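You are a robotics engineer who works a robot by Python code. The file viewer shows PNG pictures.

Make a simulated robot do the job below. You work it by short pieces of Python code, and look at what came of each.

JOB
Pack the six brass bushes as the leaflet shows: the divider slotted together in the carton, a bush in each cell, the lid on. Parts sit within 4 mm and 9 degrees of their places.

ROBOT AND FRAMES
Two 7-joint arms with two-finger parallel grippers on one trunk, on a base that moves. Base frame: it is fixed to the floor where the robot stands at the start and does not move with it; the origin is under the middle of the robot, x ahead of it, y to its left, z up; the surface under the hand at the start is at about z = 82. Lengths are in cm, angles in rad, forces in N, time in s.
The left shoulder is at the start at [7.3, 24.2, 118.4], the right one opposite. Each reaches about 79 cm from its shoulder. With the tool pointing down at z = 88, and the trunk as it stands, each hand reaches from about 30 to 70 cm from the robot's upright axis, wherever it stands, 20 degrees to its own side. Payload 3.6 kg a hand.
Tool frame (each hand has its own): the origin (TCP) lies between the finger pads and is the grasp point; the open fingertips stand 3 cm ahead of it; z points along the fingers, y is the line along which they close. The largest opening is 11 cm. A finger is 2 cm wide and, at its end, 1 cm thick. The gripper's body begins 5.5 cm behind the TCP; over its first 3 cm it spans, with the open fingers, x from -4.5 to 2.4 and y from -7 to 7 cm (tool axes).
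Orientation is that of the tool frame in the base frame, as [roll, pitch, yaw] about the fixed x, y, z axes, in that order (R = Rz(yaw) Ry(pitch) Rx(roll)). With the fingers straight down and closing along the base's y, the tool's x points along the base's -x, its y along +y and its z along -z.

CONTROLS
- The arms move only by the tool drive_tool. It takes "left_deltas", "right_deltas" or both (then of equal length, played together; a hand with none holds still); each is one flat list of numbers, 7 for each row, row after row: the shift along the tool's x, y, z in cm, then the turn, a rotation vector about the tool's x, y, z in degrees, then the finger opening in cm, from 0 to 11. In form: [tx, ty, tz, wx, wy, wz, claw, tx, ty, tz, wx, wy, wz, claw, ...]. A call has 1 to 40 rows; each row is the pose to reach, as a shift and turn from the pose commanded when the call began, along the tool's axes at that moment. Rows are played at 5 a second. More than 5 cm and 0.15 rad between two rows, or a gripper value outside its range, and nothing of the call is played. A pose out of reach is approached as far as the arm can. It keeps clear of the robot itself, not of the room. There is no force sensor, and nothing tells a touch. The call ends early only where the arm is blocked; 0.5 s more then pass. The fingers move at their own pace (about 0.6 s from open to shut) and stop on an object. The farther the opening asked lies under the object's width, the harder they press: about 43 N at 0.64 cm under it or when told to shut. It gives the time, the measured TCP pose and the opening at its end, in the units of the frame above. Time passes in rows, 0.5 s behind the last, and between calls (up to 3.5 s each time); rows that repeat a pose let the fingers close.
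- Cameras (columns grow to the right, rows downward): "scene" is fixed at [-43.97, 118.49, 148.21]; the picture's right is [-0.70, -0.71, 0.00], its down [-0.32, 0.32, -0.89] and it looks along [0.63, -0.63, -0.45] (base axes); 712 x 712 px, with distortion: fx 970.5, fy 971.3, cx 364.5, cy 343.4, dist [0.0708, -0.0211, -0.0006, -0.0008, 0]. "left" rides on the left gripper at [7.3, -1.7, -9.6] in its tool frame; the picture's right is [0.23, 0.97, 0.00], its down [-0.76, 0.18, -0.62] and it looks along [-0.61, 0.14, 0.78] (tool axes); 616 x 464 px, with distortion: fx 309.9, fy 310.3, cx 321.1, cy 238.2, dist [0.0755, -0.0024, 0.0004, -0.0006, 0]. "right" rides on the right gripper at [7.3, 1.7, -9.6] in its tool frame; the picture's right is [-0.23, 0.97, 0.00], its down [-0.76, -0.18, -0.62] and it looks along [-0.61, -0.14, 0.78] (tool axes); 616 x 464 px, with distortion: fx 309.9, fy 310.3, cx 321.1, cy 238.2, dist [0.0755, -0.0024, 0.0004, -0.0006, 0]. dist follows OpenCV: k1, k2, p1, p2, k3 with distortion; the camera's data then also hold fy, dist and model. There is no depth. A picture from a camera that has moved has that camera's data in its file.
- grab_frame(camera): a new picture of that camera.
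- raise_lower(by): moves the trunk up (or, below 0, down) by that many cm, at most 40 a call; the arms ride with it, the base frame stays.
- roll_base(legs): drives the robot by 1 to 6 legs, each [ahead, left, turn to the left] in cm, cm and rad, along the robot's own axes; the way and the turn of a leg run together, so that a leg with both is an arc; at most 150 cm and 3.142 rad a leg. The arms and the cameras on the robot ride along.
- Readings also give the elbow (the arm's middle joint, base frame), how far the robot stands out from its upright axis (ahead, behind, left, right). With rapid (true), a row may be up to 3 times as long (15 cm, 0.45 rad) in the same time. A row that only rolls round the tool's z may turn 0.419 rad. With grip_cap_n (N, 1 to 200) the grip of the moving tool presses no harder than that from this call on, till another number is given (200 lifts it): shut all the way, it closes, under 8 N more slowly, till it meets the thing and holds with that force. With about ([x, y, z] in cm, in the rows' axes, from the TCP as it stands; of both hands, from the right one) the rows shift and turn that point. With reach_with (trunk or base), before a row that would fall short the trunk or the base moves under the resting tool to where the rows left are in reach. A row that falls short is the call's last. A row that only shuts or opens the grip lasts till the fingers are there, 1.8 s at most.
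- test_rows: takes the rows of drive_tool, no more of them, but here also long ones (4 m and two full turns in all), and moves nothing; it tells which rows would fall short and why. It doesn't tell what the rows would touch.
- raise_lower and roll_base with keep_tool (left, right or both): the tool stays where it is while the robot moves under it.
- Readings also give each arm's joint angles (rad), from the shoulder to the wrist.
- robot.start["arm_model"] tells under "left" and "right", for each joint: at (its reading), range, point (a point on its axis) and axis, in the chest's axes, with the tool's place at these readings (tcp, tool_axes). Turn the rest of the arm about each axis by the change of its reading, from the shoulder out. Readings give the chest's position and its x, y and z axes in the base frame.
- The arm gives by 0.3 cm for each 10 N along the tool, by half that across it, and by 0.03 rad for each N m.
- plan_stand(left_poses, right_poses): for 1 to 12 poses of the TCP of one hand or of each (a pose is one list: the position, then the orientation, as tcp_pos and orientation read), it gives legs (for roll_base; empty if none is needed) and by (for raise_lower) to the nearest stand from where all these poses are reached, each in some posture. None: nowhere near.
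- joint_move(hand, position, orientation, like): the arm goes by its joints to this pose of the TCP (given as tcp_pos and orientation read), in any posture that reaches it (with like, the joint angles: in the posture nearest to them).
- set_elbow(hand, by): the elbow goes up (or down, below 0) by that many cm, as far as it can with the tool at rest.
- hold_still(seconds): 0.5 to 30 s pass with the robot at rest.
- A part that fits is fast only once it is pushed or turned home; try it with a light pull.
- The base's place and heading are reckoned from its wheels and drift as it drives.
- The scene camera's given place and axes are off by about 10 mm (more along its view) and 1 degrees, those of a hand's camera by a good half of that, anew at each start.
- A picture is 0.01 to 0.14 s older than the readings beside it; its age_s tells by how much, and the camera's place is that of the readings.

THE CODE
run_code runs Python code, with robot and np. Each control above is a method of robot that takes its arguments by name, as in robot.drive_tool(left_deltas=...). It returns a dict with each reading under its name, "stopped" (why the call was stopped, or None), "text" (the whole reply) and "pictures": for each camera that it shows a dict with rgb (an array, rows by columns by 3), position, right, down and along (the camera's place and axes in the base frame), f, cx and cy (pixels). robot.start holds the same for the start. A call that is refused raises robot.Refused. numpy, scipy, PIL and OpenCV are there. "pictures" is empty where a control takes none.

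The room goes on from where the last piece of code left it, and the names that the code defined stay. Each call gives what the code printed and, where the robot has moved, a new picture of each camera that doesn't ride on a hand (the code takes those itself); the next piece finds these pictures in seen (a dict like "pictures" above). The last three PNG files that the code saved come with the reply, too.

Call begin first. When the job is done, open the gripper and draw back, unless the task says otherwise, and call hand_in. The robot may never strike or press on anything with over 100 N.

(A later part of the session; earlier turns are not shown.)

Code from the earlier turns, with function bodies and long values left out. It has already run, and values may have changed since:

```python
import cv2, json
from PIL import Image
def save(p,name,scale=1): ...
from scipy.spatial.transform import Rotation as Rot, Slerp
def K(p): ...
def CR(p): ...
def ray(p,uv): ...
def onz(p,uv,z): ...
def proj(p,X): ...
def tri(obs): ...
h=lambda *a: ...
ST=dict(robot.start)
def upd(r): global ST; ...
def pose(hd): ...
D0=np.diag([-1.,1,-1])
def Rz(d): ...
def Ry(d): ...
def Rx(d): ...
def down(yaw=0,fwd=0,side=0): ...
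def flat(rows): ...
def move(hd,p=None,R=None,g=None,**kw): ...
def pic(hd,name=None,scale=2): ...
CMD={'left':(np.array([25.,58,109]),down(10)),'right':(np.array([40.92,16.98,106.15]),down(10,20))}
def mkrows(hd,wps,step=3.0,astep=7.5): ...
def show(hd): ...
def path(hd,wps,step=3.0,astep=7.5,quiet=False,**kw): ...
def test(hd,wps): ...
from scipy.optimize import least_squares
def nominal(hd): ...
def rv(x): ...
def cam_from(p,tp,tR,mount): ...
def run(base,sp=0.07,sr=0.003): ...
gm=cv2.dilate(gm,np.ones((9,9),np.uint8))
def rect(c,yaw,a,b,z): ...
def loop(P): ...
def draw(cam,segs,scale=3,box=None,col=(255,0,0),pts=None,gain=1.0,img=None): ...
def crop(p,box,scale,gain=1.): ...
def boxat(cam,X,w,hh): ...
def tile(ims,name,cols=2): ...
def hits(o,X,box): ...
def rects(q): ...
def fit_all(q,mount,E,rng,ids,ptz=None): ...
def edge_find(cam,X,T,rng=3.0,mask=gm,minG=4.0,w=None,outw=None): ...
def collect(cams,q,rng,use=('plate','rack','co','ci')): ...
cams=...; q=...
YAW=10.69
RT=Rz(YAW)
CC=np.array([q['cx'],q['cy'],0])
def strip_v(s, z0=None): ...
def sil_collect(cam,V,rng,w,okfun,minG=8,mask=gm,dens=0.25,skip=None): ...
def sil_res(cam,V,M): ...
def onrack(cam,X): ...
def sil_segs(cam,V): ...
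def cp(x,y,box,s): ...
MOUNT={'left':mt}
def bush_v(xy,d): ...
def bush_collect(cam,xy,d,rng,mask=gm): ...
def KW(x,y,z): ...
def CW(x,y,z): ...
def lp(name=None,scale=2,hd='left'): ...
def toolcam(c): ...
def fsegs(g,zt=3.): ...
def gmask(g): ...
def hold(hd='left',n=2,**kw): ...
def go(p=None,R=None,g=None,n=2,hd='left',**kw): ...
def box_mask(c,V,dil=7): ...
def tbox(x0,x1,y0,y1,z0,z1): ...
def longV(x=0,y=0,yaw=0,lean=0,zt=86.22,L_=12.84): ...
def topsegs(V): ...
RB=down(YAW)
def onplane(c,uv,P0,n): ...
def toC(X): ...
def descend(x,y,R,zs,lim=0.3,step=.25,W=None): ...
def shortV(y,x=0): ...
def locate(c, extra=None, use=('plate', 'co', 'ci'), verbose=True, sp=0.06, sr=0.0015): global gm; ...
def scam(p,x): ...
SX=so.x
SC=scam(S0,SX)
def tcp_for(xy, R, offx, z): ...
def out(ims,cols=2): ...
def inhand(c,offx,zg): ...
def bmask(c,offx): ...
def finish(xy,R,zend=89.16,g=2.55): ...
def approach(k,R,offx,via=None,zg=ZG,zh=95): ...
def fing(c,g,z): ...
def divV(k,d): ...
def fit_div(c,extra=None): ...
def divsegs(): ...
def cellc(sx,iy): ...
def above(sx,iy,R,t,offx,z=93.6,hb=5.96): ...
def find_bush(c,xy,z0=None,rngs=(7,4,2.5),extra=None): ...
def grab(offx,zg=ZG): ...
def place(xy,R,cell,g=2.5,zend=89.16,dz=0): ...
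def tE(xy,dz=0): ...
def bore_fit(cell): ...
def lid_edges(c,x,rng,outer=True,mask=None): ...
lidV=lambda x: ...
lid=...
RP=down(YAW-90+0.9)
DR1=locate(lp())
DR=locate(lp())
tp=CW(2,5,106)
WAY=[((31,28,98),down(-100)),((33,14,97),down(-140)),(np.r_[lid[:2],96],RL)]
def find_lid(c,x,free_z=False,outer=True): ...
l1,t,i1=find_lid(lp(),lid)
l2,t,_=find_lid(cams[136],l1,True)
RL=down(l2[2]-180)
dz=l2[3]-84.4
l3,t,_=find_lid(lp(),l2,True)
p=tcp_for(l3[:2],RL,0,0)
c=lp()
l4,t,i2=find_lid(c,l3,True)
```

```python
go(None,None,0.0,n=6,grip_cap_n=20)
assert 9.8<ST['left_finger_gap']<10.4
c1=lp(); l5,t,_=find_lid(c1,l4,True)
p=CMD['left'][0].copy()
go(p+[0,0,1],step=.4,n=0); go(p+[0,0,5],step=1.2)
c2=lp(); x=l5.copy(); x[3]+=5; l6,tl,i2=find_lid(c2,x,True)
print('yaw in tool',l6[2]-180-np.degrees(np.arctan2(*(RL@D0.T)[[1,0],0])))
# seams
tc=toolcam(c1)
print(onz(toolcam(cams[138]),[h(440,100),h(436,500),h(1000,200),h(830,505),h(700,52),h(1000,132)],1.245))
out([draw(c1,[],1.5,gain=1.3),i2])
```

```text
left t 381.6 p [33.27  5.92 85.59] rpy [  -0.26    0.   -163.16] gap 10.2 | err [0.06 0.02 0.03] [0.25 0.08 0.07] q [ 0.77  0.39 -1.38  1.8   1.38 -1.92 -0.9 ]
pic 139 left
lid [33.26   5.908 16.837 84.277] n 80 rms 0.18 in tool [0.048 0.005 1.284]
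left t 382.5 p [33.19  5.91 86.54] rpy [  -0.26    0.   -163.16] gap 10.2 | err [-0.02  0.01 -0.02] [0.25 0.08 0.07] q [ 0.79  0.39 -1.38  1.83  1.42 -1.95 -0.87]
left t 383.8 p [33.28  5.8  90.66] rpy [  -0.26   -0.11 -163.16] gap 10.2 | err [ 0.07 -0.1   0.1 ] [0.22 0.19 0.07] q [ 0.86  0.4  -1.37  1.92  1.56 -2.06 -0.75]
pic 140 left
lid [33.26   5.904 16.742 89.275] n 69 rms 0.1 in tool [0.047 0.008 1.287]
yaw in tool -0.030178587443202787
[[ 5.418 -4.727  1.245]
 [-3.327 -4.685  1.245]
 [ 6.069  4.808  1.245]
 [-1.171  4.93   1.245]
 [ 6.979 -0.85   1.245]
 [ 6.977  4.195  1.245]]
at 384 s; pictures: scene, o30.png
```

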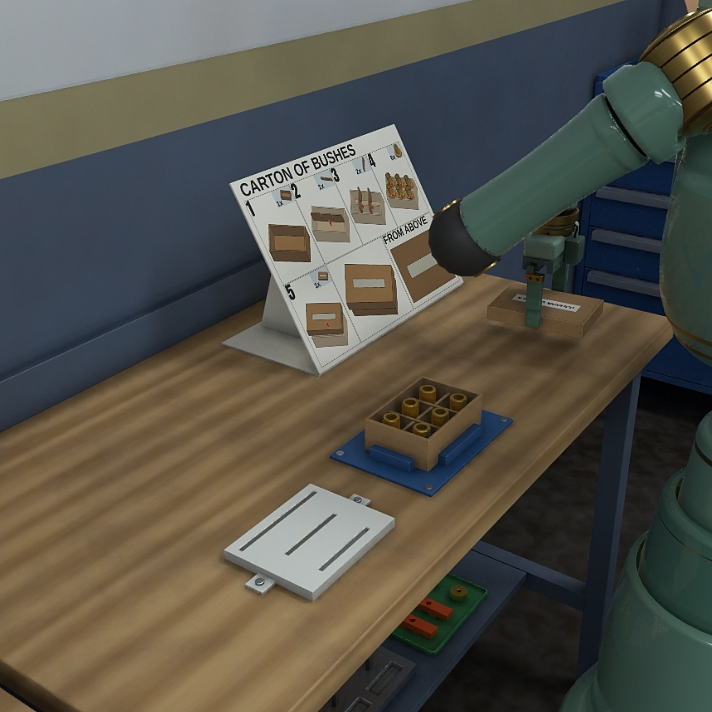

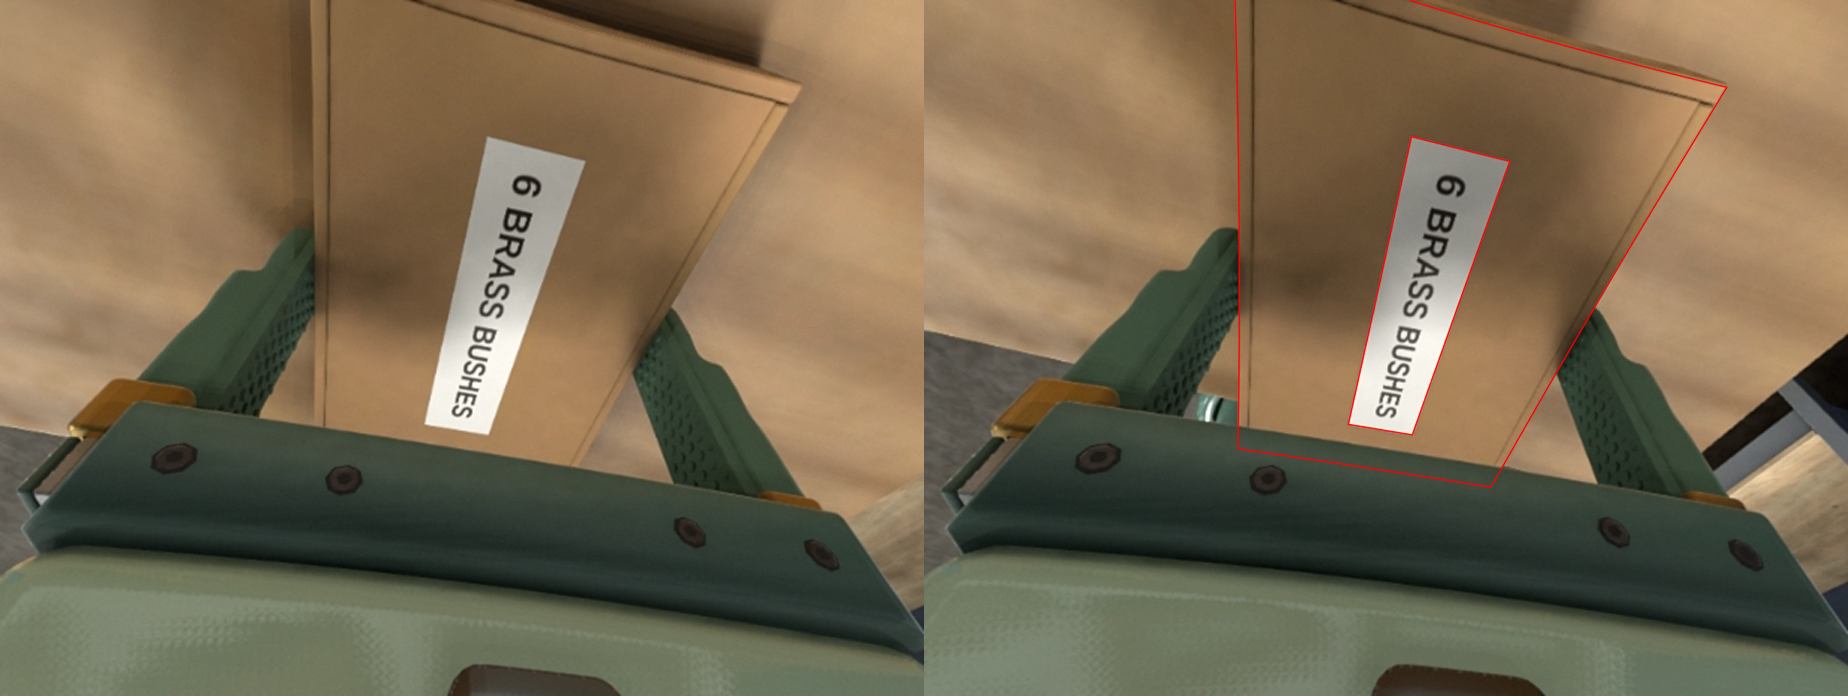

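```python
path('left',[(np.r_[lid[:2],95],RL)]+[((33,14,96),down(-140)),((31,28,96),down(-100)),(CW(0,3,95),RP)],step=2.5,astep=6)
go(CW(0,3,92),RP,step=1,n=3)
c=lp()
LMK=box_mask(c,tbox(-7.35,7.42,-5.15,5.15,1.25,3.45),5)
def plate_locate(c,mask):
    global gm
    old=gm; gm=gmask(c['gap'])|mask
    tp,tR=c['cmd']; e=np.zeros(6); RR=rects(q); P=RR['plate'][0]
    mk=lambda e:cam_from(c,tp+e[:3],rv(e[3:6])@tR,MOUNT['left'])
    try:
        for rng in(5,2.5):
            cam=mk(e); Xs=[];Us=[];Ns=[];cn=[]
            for j in range(4):
                a,b=P[j],P[(j+1)%4]; nrm=(a+b)/2-P.mean(0); nrm/=np.linalg.norm(nrm)
                ts=np.linspace(.02,.98,80); X=a+ts[:,None]*(b-a)
                uv,n,ok=edge_find(cam,X,np.tile((b-a)/np.linalg.norm(b-a),(80,1)),rng,mask=gm,minG=8,w='-blue',outw=nrm)
                Xs.append(X[ok]);Us.append(uv[ok]);Ns.append(n[ok]);cn.append(int(ok.sum()))
            X,U,N=map(np.vstack,(Xs,Us,Ns))
            so=least_squares(lambda e:np.r_[((proj(mk(e),X)-U)*N).sum(1)/.3,e[:2]/.3,e[2]/.05,e[3:5]/.001,e[5]/.005],e,loss='soft_l1'); e=so.x
    finally: gm=old
    print('plate n',cn,'err',(RT.T@e[:3]).round(3),np.degrees(RT.T@e[3:]).round(2)); return e
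e_now=plate_locate(c,LMK); e_dr=plate_locate(cams[133],LMK)
print('dry run full',(RT.T@DR1['e'][:3]).round(3),DR1['rel'],DR1['relyaw'])
x=np.r_[CW(0,3,0)[:2],YAW+90.9,92-1.29,lid[4:]]; lh,tl,i2=find_lid(c,x,True)
out([draw(c,[],1.5,gain=1.3),draw(cams[133],[],1.5,gain=1.3)])
```

```text
left t 388.2 p [27.04 42.05 94.98] rpy [ -0.09  -0.29 -78.19] gap 10.2 | err [ 0.02  0.12 -0.02] [-0.3   0.03  0.22] q [ 0.64  1.62 -1.18  2.2   1.57 -1.25 -0.34]
left t 389.5 p [26.97 41.81 91.94] rpy [ -0.03  -0.29 -78.19] gap 10.2 | err [-0.05 -0.12 -0.06] [-0.29 -0.02  0.22] q [ 0.6   1.56 -1.21  2.14  1.48 -1.2  -0.34]
pic 141 left
plate n [0, 31, 0, 0] err [-0.003 -0.161  0.   ] [-0.    0.    0.15]
plate n [0, 33, 0, 0] err [-0.001 -0.091 -0.   ] [-0.   -0.   -0.26]
dry run full [-0.066  0.002  0.023] [-0.037  0.009  0.023] -1.0901097215721252
lid [ 27.012  41.975 101.635  90.71 ] n 79 rms 0.28 in tool [0.043 0.005 1.29 ]
at 390 s; pictures: scene, o31.png
```

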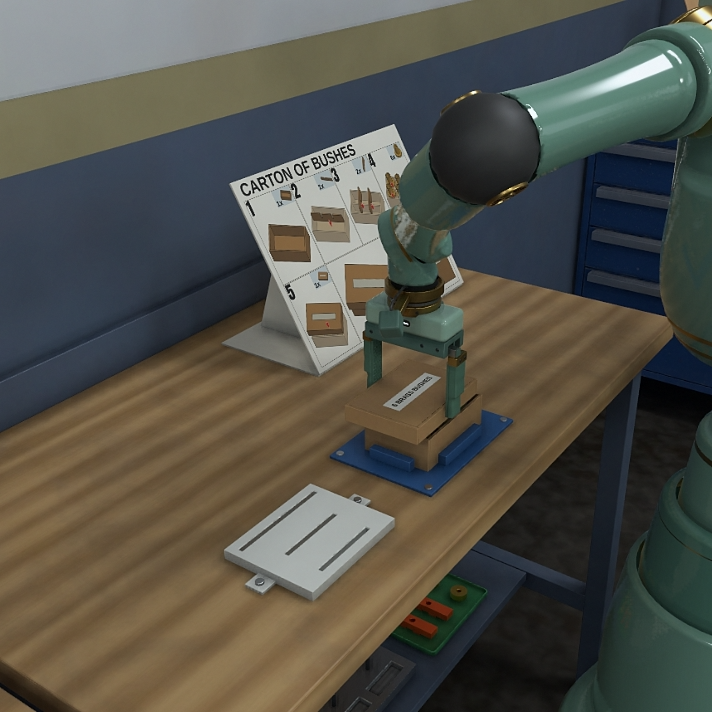

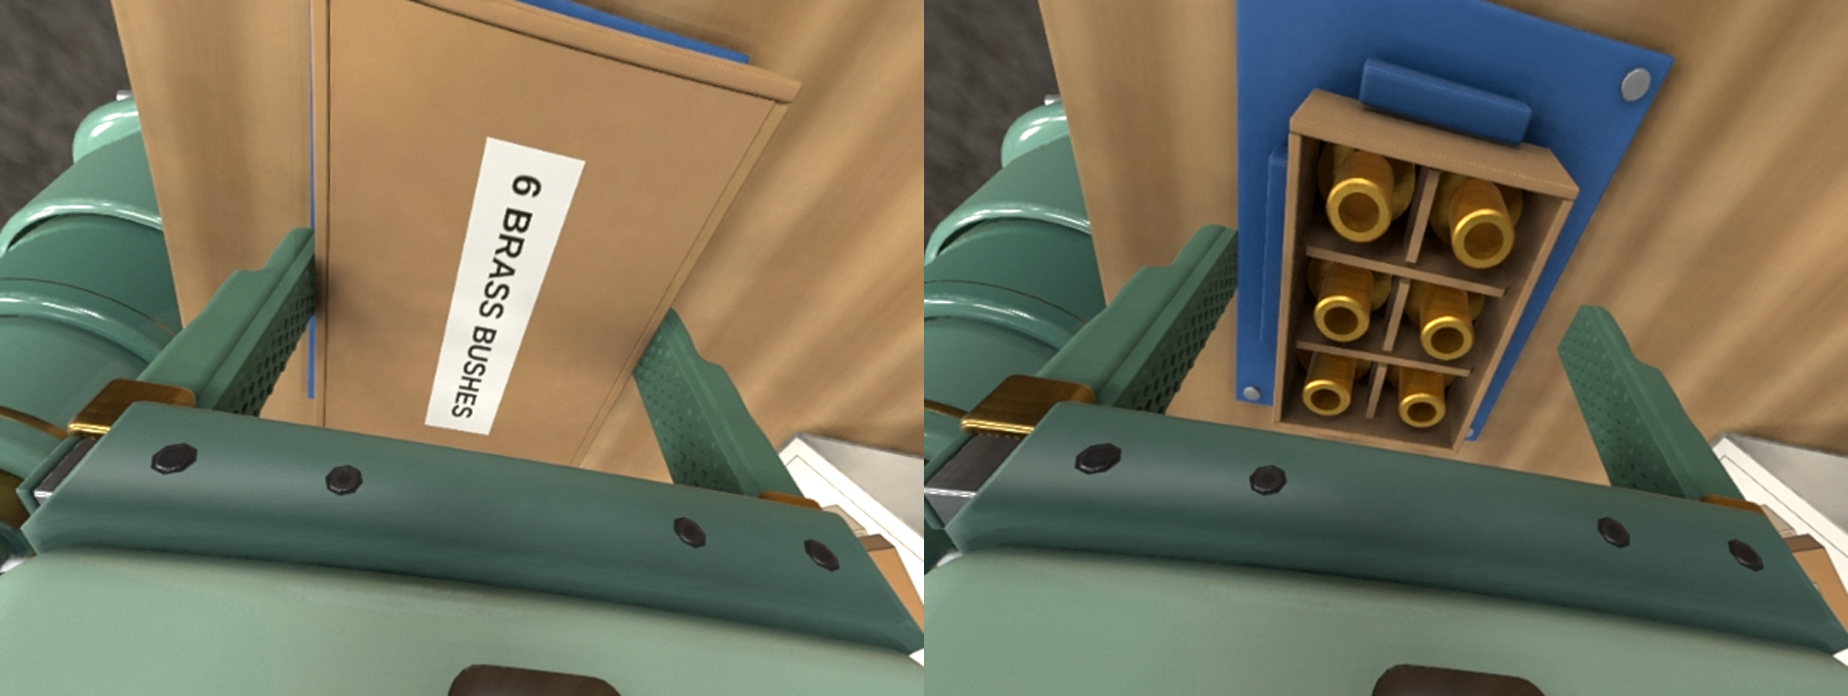

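```python
LMK=box_mask(c,tbox(-7.3,7.38,-5.02,5.1,1.29,3.44),1)
e_now=plate_locate(c,LMK); e_dr=plate_locate(cams[133],LMK)
e=e_now-e_dr+DR1['e'][:6]
print('hand err now',(RT.T@e[:3]).round(3),np.degrees(RT.T@e[3:]).round(2))
# leaflet corner / far points as a cross-check
g0=cv2.cvtColor(cams[133]['rgb'],cv2.COLOR_RGB2GRAY); g1=cv2.cvtColor(c['rgb'],cv2.COLOR_RGB2GRAY)
pt=np.array([[[533,290]]],np.float32); p1,_,_=cv2.calcOpticalFlowPyrLK(g0,g1,pt,None,winSize=(15,15))
X=onz(cam_from(c,c['cmd'][0]+DR1['e'][:3],rv(DR1['e'][3:6])@RP,MOUNT['left']),pt[0],82.5)
print(p1.ravel(),proj(cam_from(c,c['cmd'][0]+e[:3],rv(e[3:6])@RP,MOUNT['left']),X))
```

```text
plate n [39, 31, 0, 1] err [ 0.084 -0.146  0.01 ] [-0.03  0.    0.02]
plate n [46, 33, 0, 0] err [-0.072 -0.089  0.001] [-0.    0.   -0.27]
hand err now [ 0.09  -0.055  0.033] [-0.08  0.01  0.08]
[530.539 289.727] [[530.488 289.842]]
at 390 s; pictures: none, as the robot has not moved
```

```python
RP2=down(YAW-90+0.82)
go(CW(-0.075,0,92),RP2,step=1.0,n=1)
go(CW(-0.075,0,90.85),RP2,step=.5,n=3)
c=lp()
e_now=plate_locate(c,LMK); e_dr=plate_locate(cams[134],LMK)
e=e_now-e_dr+DR['e'][:6]; print('hand err now',(RT.T@e[:3]).round(3),np.degrees(RT.T@e[3:]).round(2), 'dry',(RT.T@DR['e'][:3]).round(3),RT[:2,:2].T@DR['e'][6:8])
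g0=cv2.cvtColor(cams[134]['rgb'],cv2.COLOR_RGB2GRAY); g1=cv2.cvtColor(c['rgb'],cv2.COLOR_RGB2GRAY)
pt=np.array([[[566,276]]],np.float32); p1,_,_=cv2.calcOpticalFlowPyrLK(g0,g1,pt,None,winSize=(15,15))
X=onz(cam_from(c,cams[134]['cmd'][0]+DR['e'][:3],rv(DR['e'][3:6])@RP,MOUNT['left']),pt[0],82.5)
print(p1.ravel(),proj(cam_from(c,c['cmd'][0]+e[:3],rv(e[3:6])@RP2,MOUNT['left']),X))
sp=scam(pic('scene'),SX)
out([draw(c,[],1.5,gain=1.3),draw(cams[134],[],1.5,gain=1.3)])
Image.fromarray(crop(sp,(330,350,530,500),6,1.4)).save('sc.png')
```

```text
left t 390.9 p [27.44 38.93 92.01] rpy [ -0.03  -0.29 -78.19] gap 10.2 | err [-0.06 -0.04  0.01] [-0.29 -0.02  0.3 ] q [ 0.61  1.49 -1.2   2.19  1.46 -1.29 -0.21]
left t 392.1 p [27.48 38.96 90.92] rpy [ -0.09  -0.29 -78.19] gap 10.2 | err [-0.02 -0.01  0.07] [-0.3   0.03  0.3 ] q [ 0.6   1.47 -1.21  2.16  1.44 -1.27 -0.22]
pic 142 left
plate n [30, 0, 7, 2] err [ 0.009 -0.173  0.099] [ 0.01 -0.    0.21]
plate n [41, 0, 6, 1] err [-0.091 -0.19   0.003] [-0.    0.   -0.22]
hand err now [ 0.017 -0.     0.129] [-0.02  0.02  0.28] dry [-0.083 -0.018  0.033] [0.021 0.05 ]
[562.634 276.027] [[563.202 276.242]]
pic 143 scene
at 392 s; pictures: scene, o32.png, sc.png
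```

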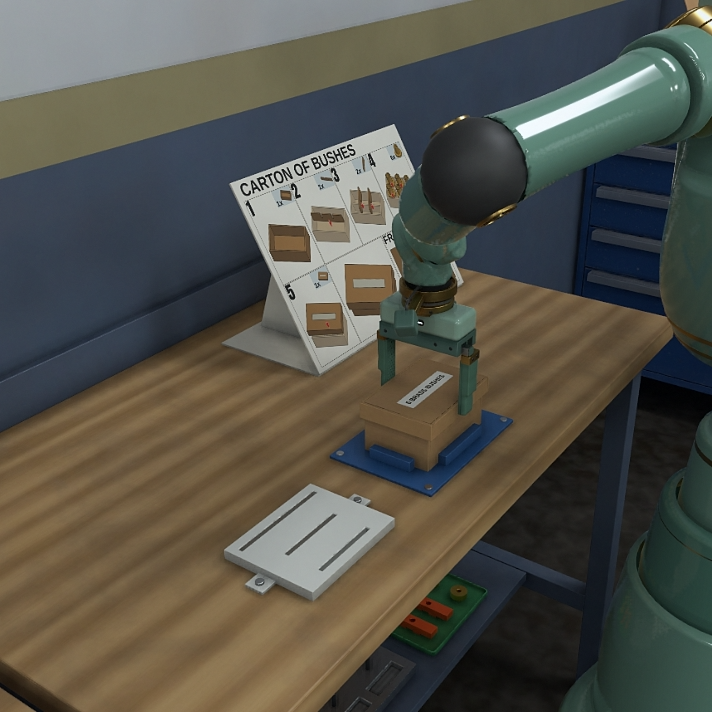

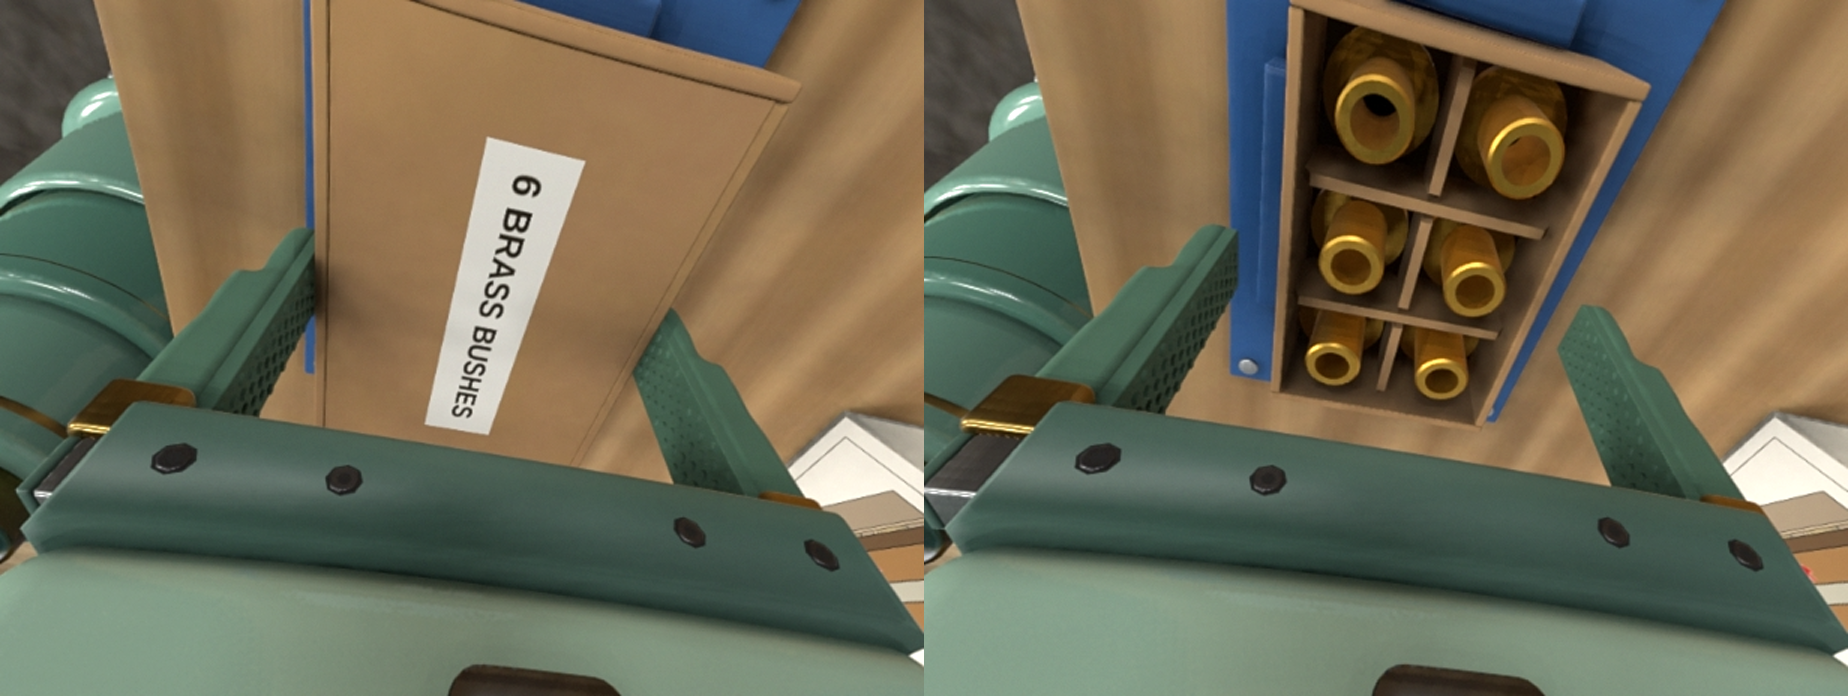

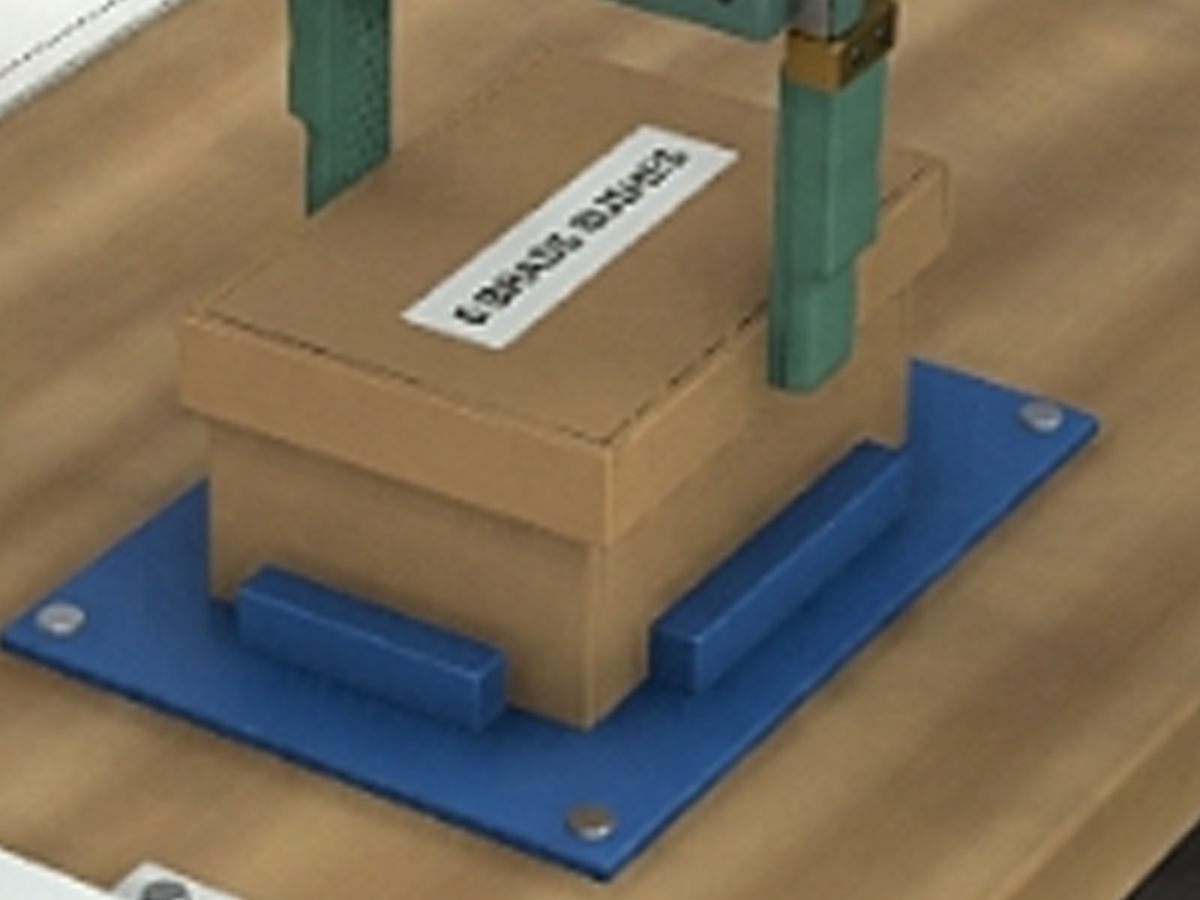

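```python
RP2=down(YAW-90+0.66); lx,ly=-0.03,-0.02
ok=descend(lx,ly,RP2,[90.75,90.45,90.2,89.95,89.6,89.2,88.9],lim=.36,step=.15)
c=lp(); x=np.r_[CW(lx,ly,0)[:2],YAW+90.66,CMD['left'][0][2]-1.29,lid[4:]]; lh,tl,i2=find_lid(c,x,True)
plate_locate(c,LMK)
sp=scam(pic('scene'),SX)
Image.fromarray(crop(sp,(330,350,530,500),6,1.4)).save('sc2.png')
```

```text
90.75 lag [ 0.04 -0.11  0.09] gap 10.2
90.45 lag [-0.01  0.02  0.08] gap 10.2
90.2 lag [-0.1  -0.07  0.16] gap 10.2
89.95 lag [ 0.03 -0.01  0.12] gap 10.2
89.6 lag [-0.01  0.08  0.06] gap 10.2
89.2 lag [-0.12 -0.01  0.04] gap 10.2
88.9 lag [ 0.01 -0.06 -0.1 ] gap 10.2
pic 144 left
lid [ 27.538  39.004 101.431  87.616] n 82 rms 0.31 in tool [0.045 0.001 1.284]
plate n [30, 0, 6, 5] err [-0.005 -0.216  0.035] [-0.    0.   -0.17]
pic 145 scene
at 398 s; pictures: scene, sc2.png
```

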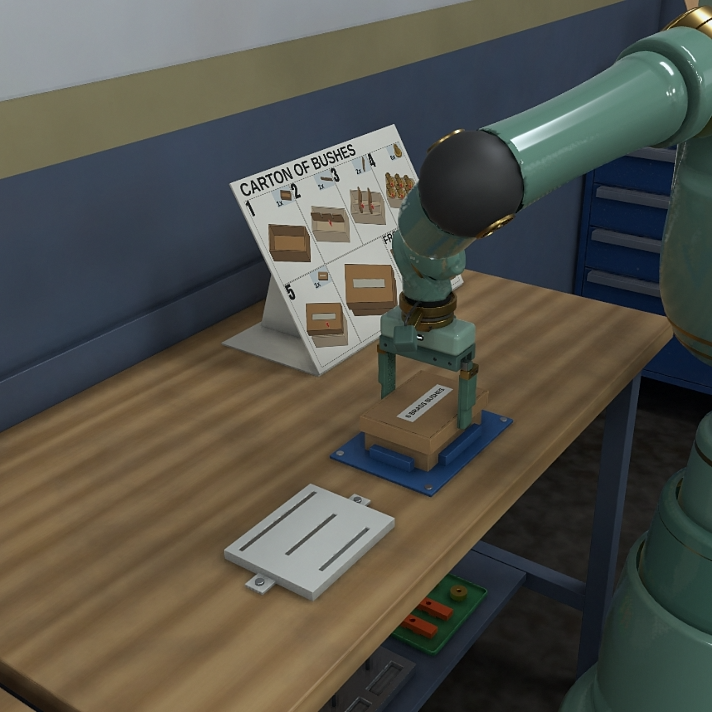

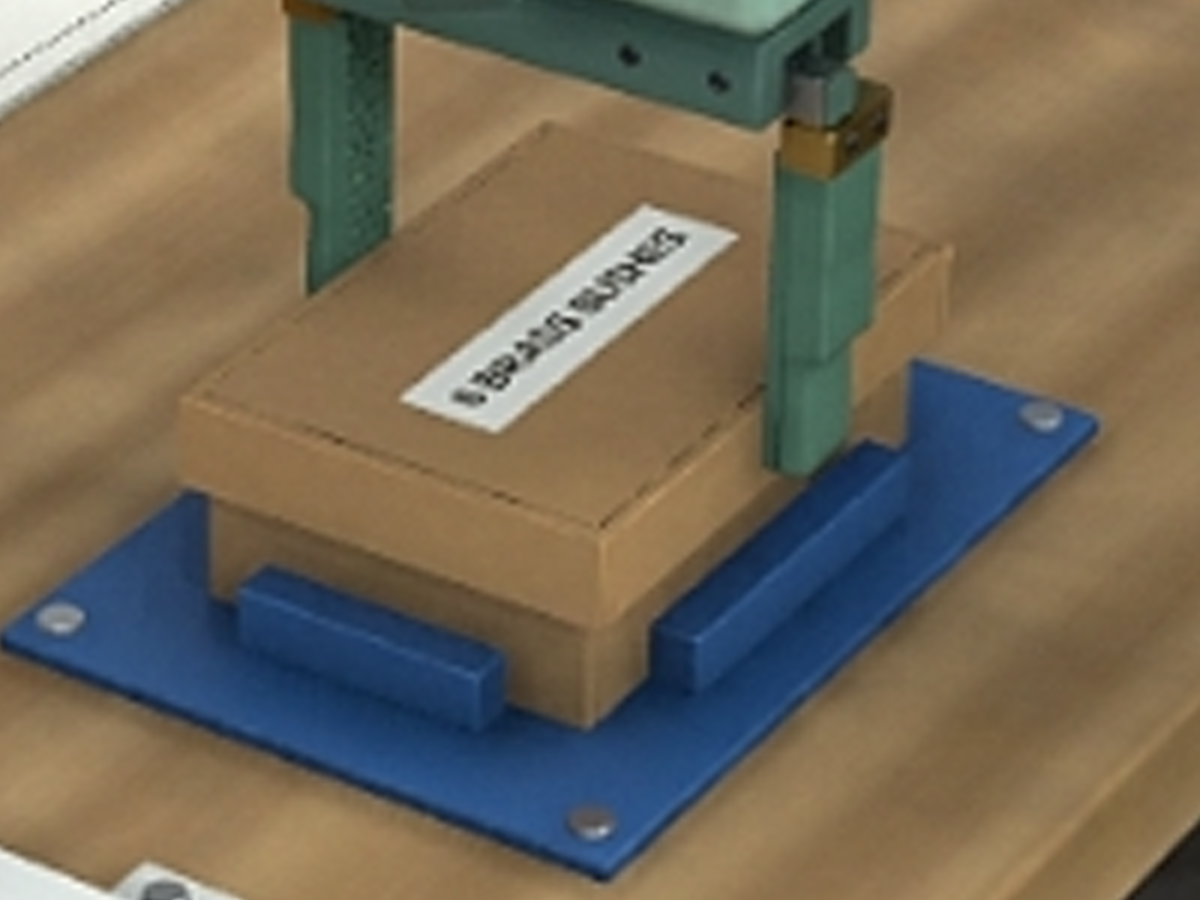

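```python
ok=descend(lx,ly,RP2,[88.7,88.5,88.3,88.1],lim=.33,step=.15)
zc=ST['left_tcp_pos'][2]; print('stall',zc)
c=lp(); x=np.r_[CW(lx,ly,0)[:2],YAW+90.66,CMD['left'][0][2]-1.29,lid[4:]]; lh,tl,i2=find_lid(c,x,True)
go(CW(lx,ly,zc-0.08),RP2,n=1)
path('left',[(None,None,11.0)]*4)
go(CW(lx,ly,91.5),RP2,step=.6,n=0)
go(CW(0,3,96),RP2,step=1.5,n=3)
c=lp(); x=np.r_[CW(0,0,0)[:2],YAW+90.9,87.45,lid[4:]]; lh,tl,i2=find_lid(c,x,True); print(toC(np.r_[lh[:2],lh[3]]))
out([i2],1)
```

```text
88.7 lag [ 0.11 -0.04  0.22] gap 10.2
88.5 lag [ 0.12 -0.04  0.37] gap 10.2
stall 88.87
pic 146 left
lid [ 27.537  39.003 101.425  87.216] n 83 rms 0.31 in tool [ 0.044 -0.     1.284]
left t 399.5 p [27.69 38.94 88.93] rpy [ -0.09   0.   -78.76] gap 10.2 | err [ 0.14 -0.02  0.14] [-0.02  0.09 -0.11] q [ 0.57  1.43 -1.22  2.11  1.38 -1.24 -0.23]
left t 400.7 p [27.71 38.93 88.91] rpy [ -0.03  -0.17 -78.76] gap 10.99 | err [ 0.16 -0.03  0.12] [-0.18 -0.   -0.11] q [ 0.57  1.43 -1.22  2.11  1.38 -1.24 -0.23]
left t 402.3 p [27.57 39.03 91.48] rpy [ -0.03  -0.06 -78.76] gap 10.99 | err [ 0.02  0.07 -0.02] [-0.06  0.02 -0.11] q [ 0.6   1.48 -1.19  2.17  1.45 -1.28 -0.22]
left t 403.7 p [27.13 41.98 96.04] rpy [ -0.03  -0.17 -78.76] gap 10.99 | err [0.11 0.05 0.04] [-0.18 -0.   -0.11] q [ 0.63  1.64 -1.14  2.22  1.6  -1.27 -0.35]
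pic 147 left
lid [ 27.507  38.975 101.386  87.527] n 102 rms 0.23 in tool [-2.997 -0.101  8.473]
[-0.066  0.002 87.527]
at 404 s; pictures: scene, o33.png
```

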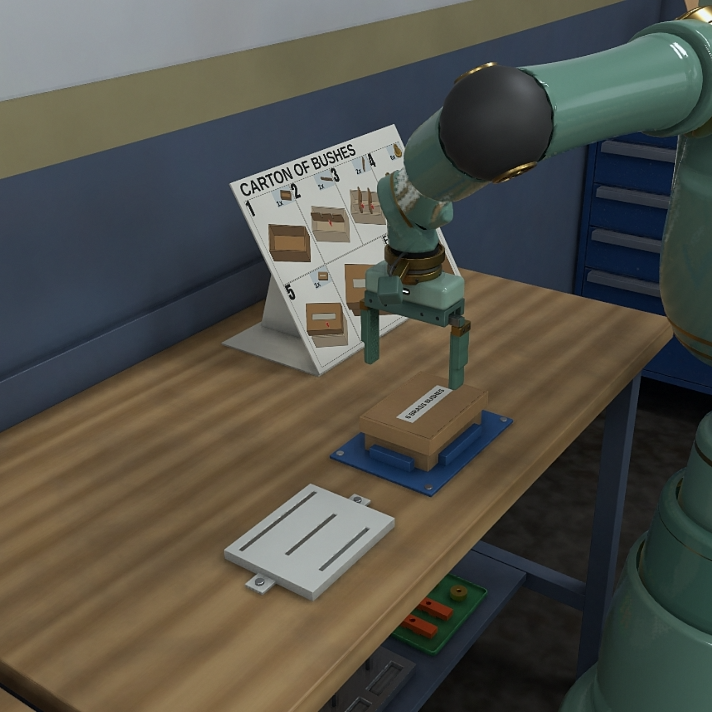

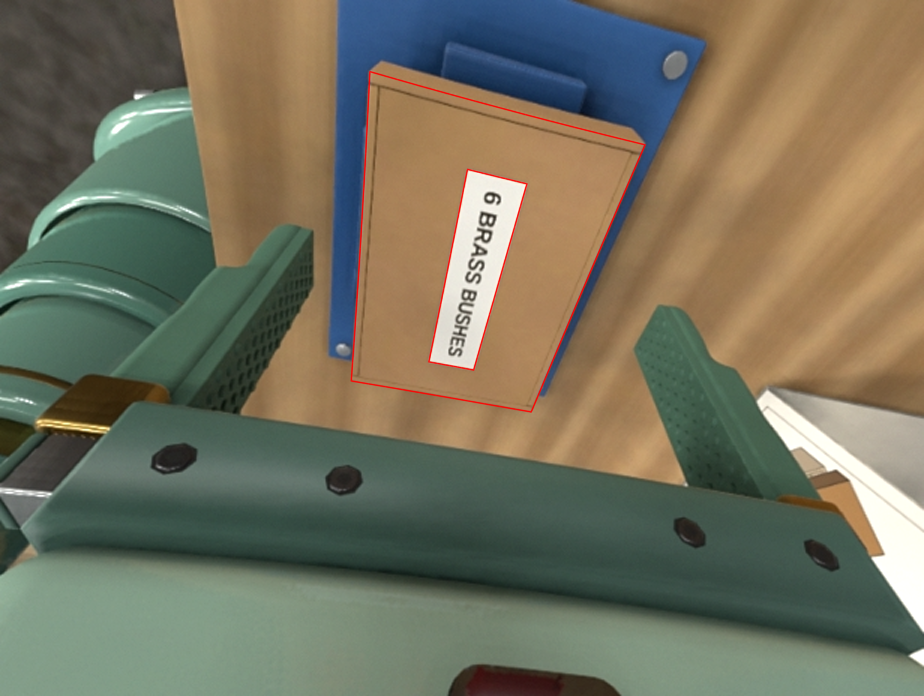

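```python
go(CW(0,0,93),RP2,g=0,step=1.5,n=4,grip_cap_n=30)
ok=descend(0,0,RP2,[90.8,90.5,90.3,90.05,89.8],lim=.5,step=.3)
hold(n=2)
go(CW(0,0,92),RP2,step=.6,n=0)
go(CW(0,3,96),RP2,g=11,step=1.5,n=3); FA=lp()
go(CW(-1.5,1.5,96),RB,g=11,n=3); FB=lp()
def plate_cam(c):
    mm=np.zeros((464,616),np.uint8); V=np.vstack([rect(CC,YAW+90.9,14.9,10.45,z) for z in(82.6,87.6)])
    cv2.fillConvexPoly(mm,cv2.convexHull(proj(c,V).astype(np.int32)),1)
    e=plate_locate(c,mm); return cam_from(c,c['cmd'][0]+e[:3],rv(e[3:])@c['cmd'][1],MOUNT['left'])
FC=[plate_cam(FA),plate_cam(FB)]
x=np.r_[CW(0,0,0)[:2],YAW+90.9,87.5,lid[4:]]
def V6(y):
    V=lidV(np.r_[y[:4],lid[4:]]); c0=V.mean(0); return (V-c0)@rv([y[4],y[5],0]).T+c0
y=np.r_[x[:4],0,0]
for rng in(4,2):
    MM=[lid_edges(c,np.r_[y[:4],lid[4:]],rng) for c in FC]
    so=least_squares(lambda y:np.concatenate([sil_res(c,V6(y),M)/.3 for c,M in zip(FC,MM)]),y,loss='soft_l1'); y=so.x
print('lid centre',toC(np.r_[y[:2],y[3]]).round(2),'yaw rel plate',round(y[2]-YAW-90,2),'tilt deg',np.degrees(y[4:]).round(2))
out([draw(c,loop(V6(y)[4:]),1.5,gain=1.2) for c in FC])
```

```text
left t 405.6 p [27.57 39.01 93.05] rpy [ -0.03   0.   -78.64] gap 4.73 | err [-0.    0.03  0.05] [-0.01  0.03  0.01] q [ 0.61  1.51 -1.16  2.21  1.49 -1.32 -0.21]
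90.8 lag [ 0.03 -0.07 -0.02] gap 0.0
90.5 lag [-0.02 -0.05  0.1 ] gap 0.0
90.3 lag [0.01 0.15 0.04] gap 0.0
90.05 lag [0.   0.14 0.24] gap 0.0
89.8 lag [-0.03  0.08  0.44] gap 0.0
left t 410.4 p [27.53 39.06 90.24] rpy [ -0.09   0.23 -78.59] gap 0.0 | err [-0.04  0.08  0.44] [0.21 0.13 0.06] q [ 0.57  1.45 -1.18  2.14  1.42 -1.27 -0.22]
left t 412.3 p [27.63 39.12 91.92] rpy [ -0.21   0.   -78.7 ] gap 0.0 | err [ 0.06  0.14 -0.08] [-0.04  0.2  -0.05] q [ 0.59  1.48 -1.16  2.18  1.47 -1.3  -0.22]
left t 413.7 p [27.11 41.99 95.98] rpy [ -0.09   0.   -78.7 ] gap 10.96 | err [ 0.09  0.06 -0.02] [-0.02  0.09 -0.05] q [ 0.61  1.64 -1.12  2.22  1.6  -1.28 -0.34]
pic 148 left
left t 416.8 p [25.73 40.2  95.93] rpy [ 0.21  0.17 10.58] gap 10.96 | err [-0.09  0.02 -0.07] [ 0.17  0.21 -0.11] q [ 0.56  1.64 -1.1   2.29  1.55 -1.28  1.31]
pic 149 left
plate n [72, 27, 80, 7] err [ 0.019 -0.132  0.041] [ 0.16 -0.06  0.06]
plate n [51, 80, 2, 54] err [ 0.028 -0.005  0.008] [-0.    0.12 -0.13]
lid centre [-0.01 -0.08 87.62] yaw rel plate 0.73 tilt deg [0.3  0.56]
at 417 s; pictures: scene, o34.png
```

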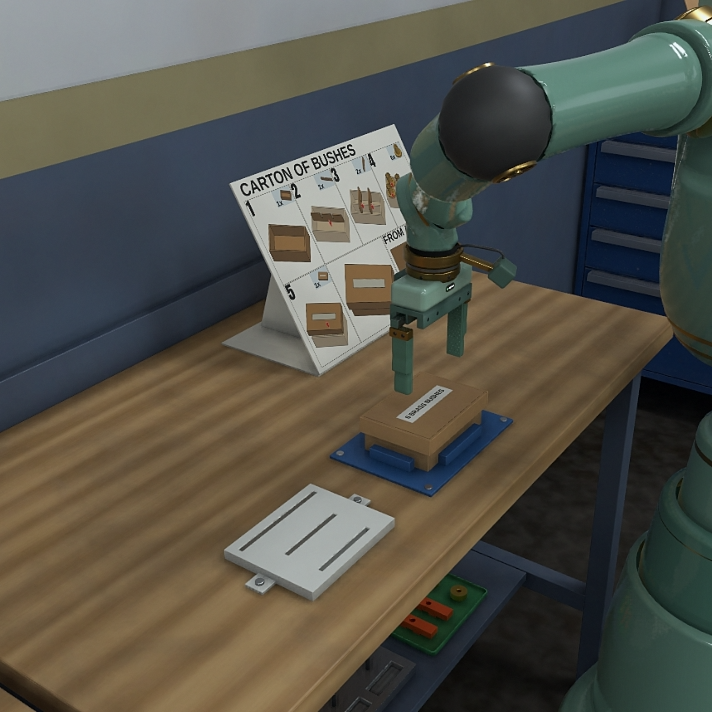

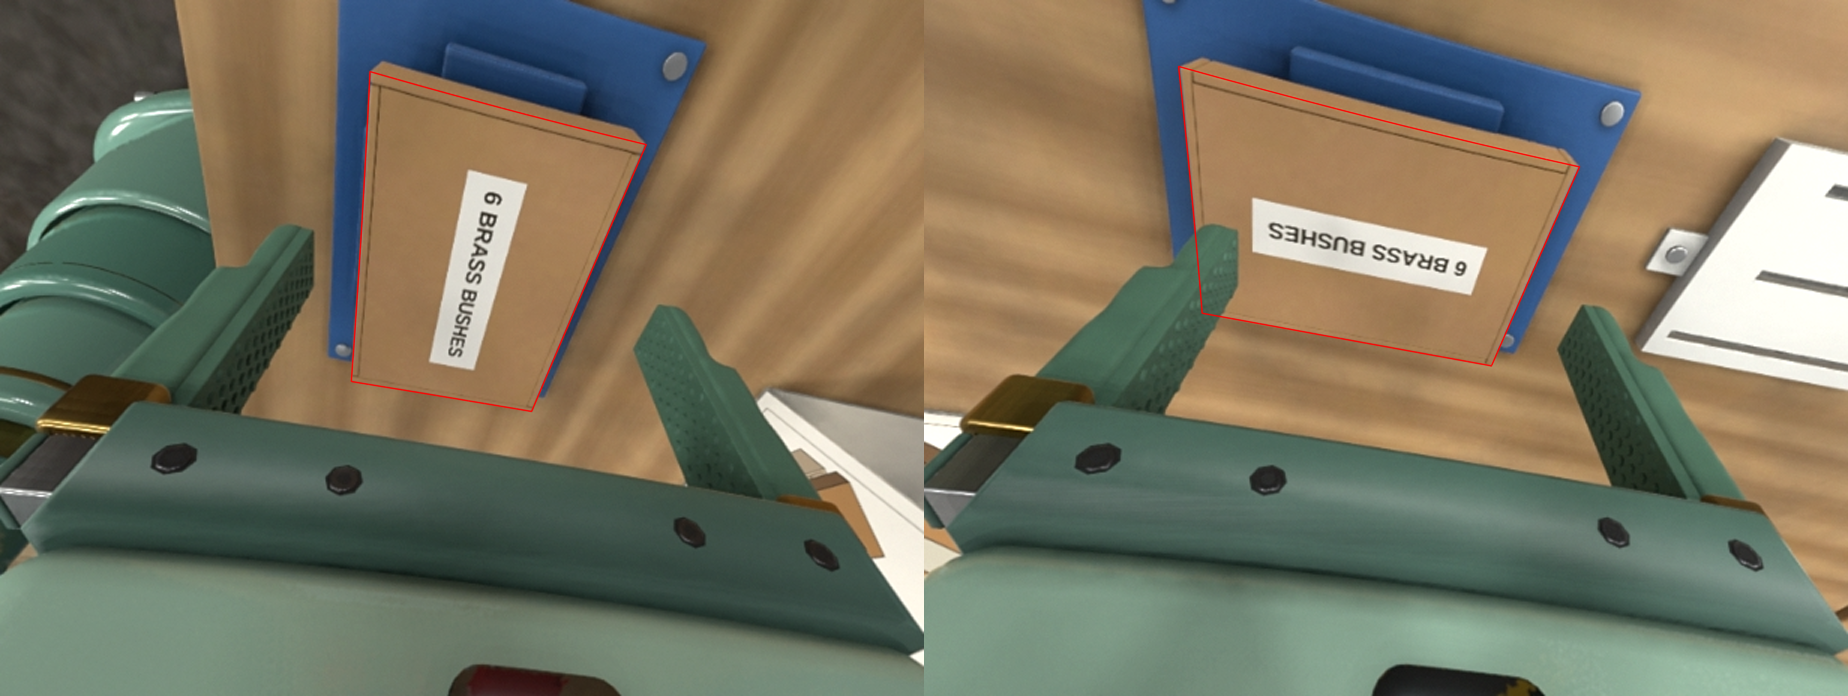

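```python
go((31,50,113),down(5),g=11,n=2)
upd(robot.hold_still(seconds=2))
sp=scam(pic('scene'),SX)
Image.fromarray(np.hstack([crop(SC,(100,110,640,620),1.6),crop(sp,(100,110,640,620),1.6)])).save('fin1.png')
Image.fromarray(crop(sp,(320,350,530,505),6,1.4)).save('fin2.png')
```

```text
left t 419.0 p [ 30.98  49.95 112.96] rpy [-0.09  0.    4.9 ] gap 10.96 | err [-0.02 -0.05 -0.04] [-0.09 -0.01 -0.1 ] q [ 0.8   1.81 -0.77  2.01  2.26 -1.76  0.9 ]
pic 150 scene
at 421 s; pictures: scene, fin1.png, fin2.png
```

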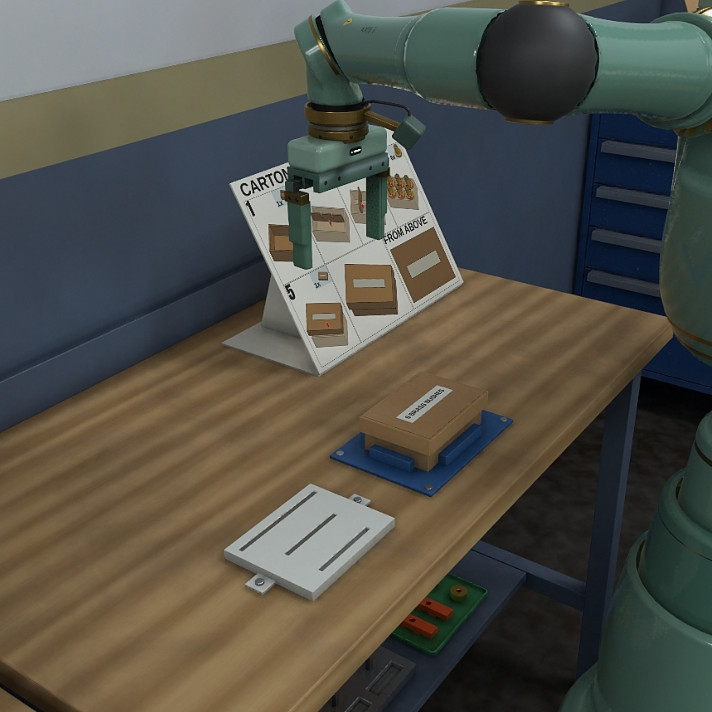

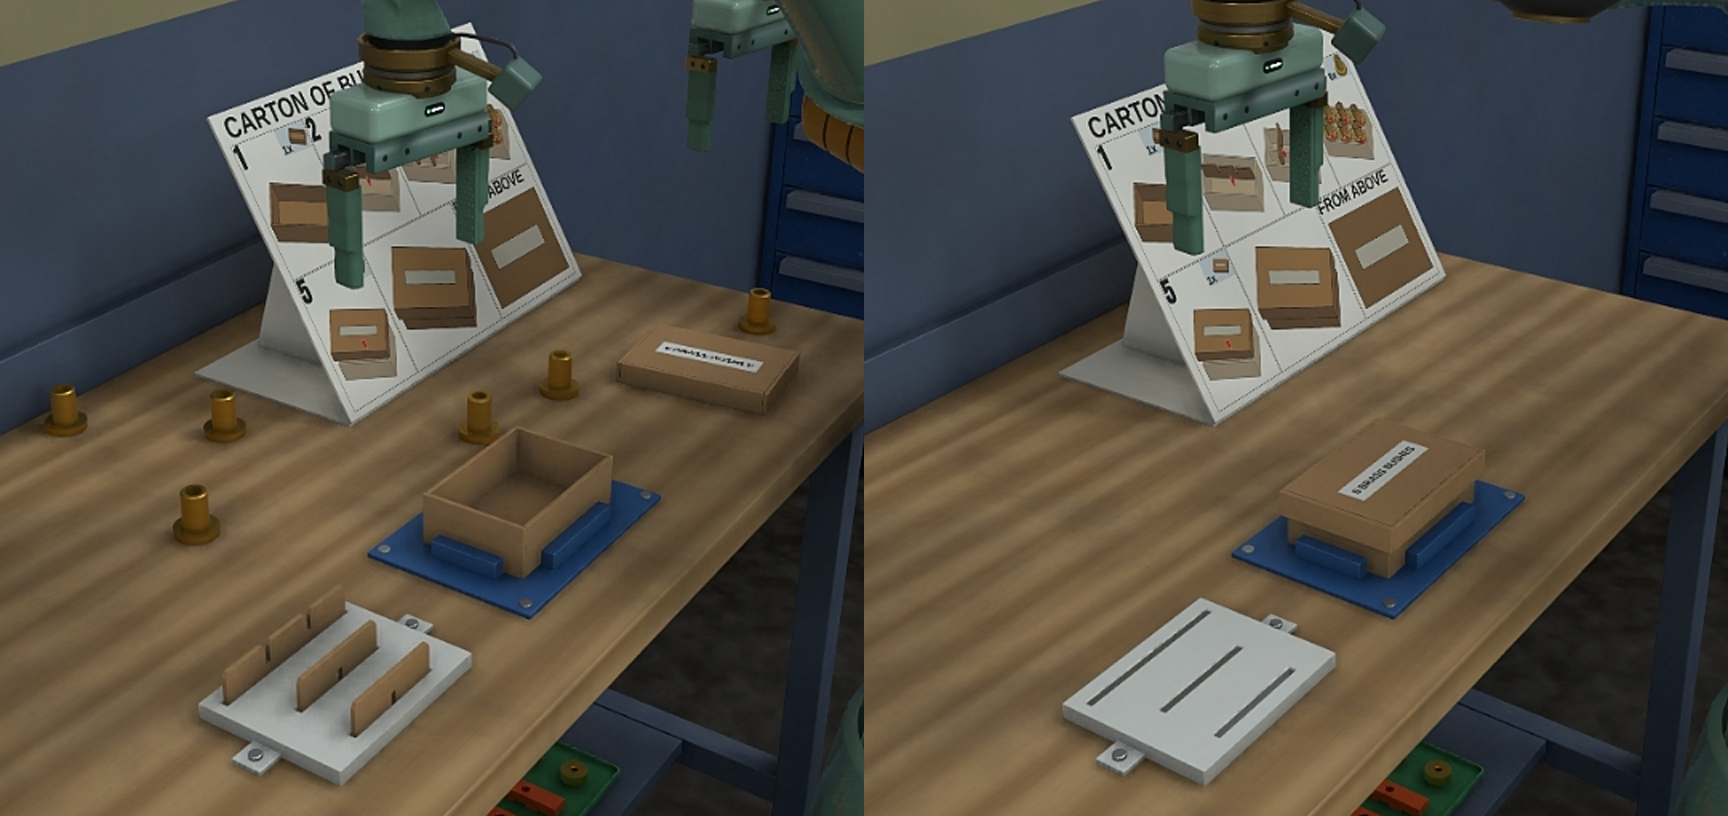

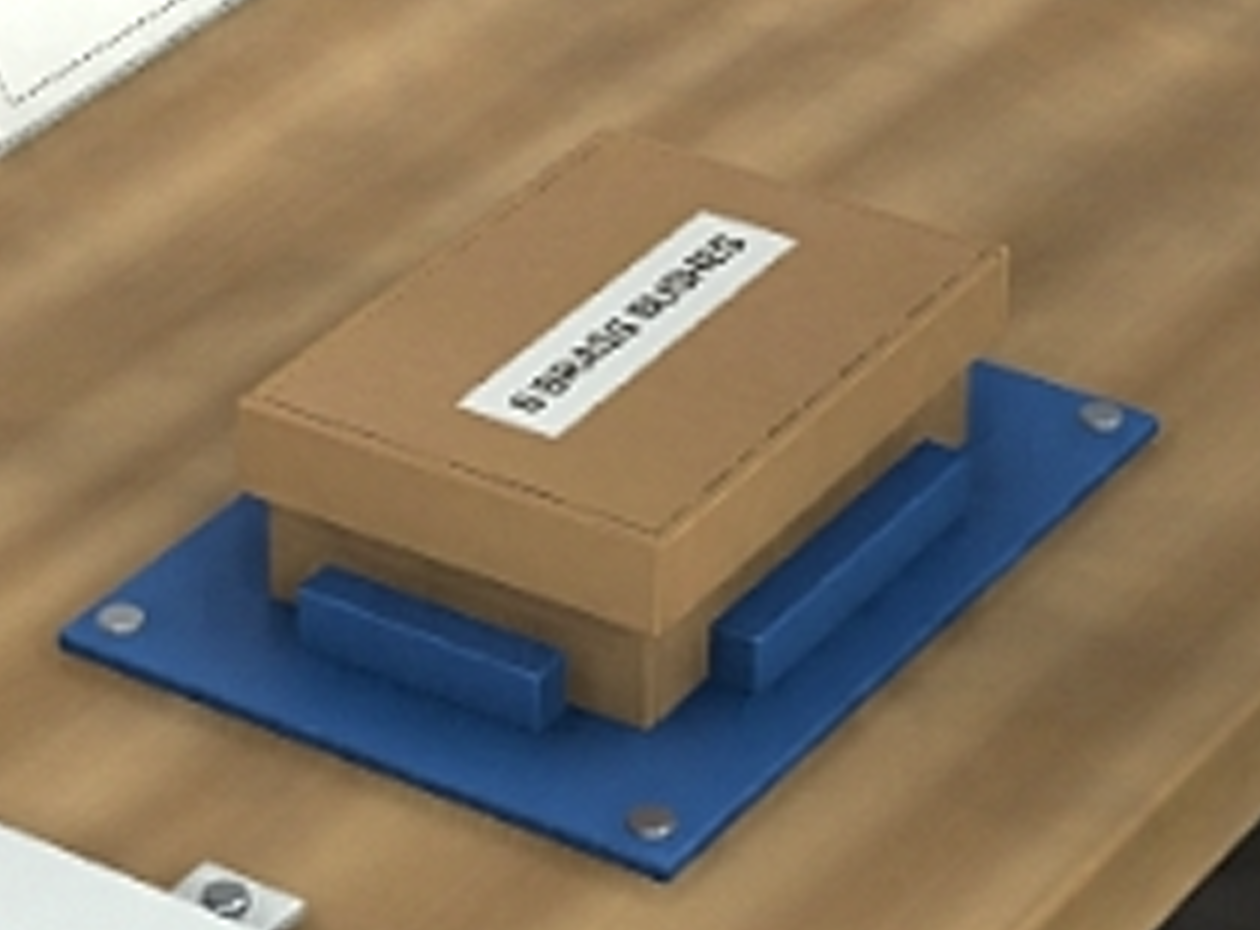

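Request:
hand_in()

```text
Handed in.
```

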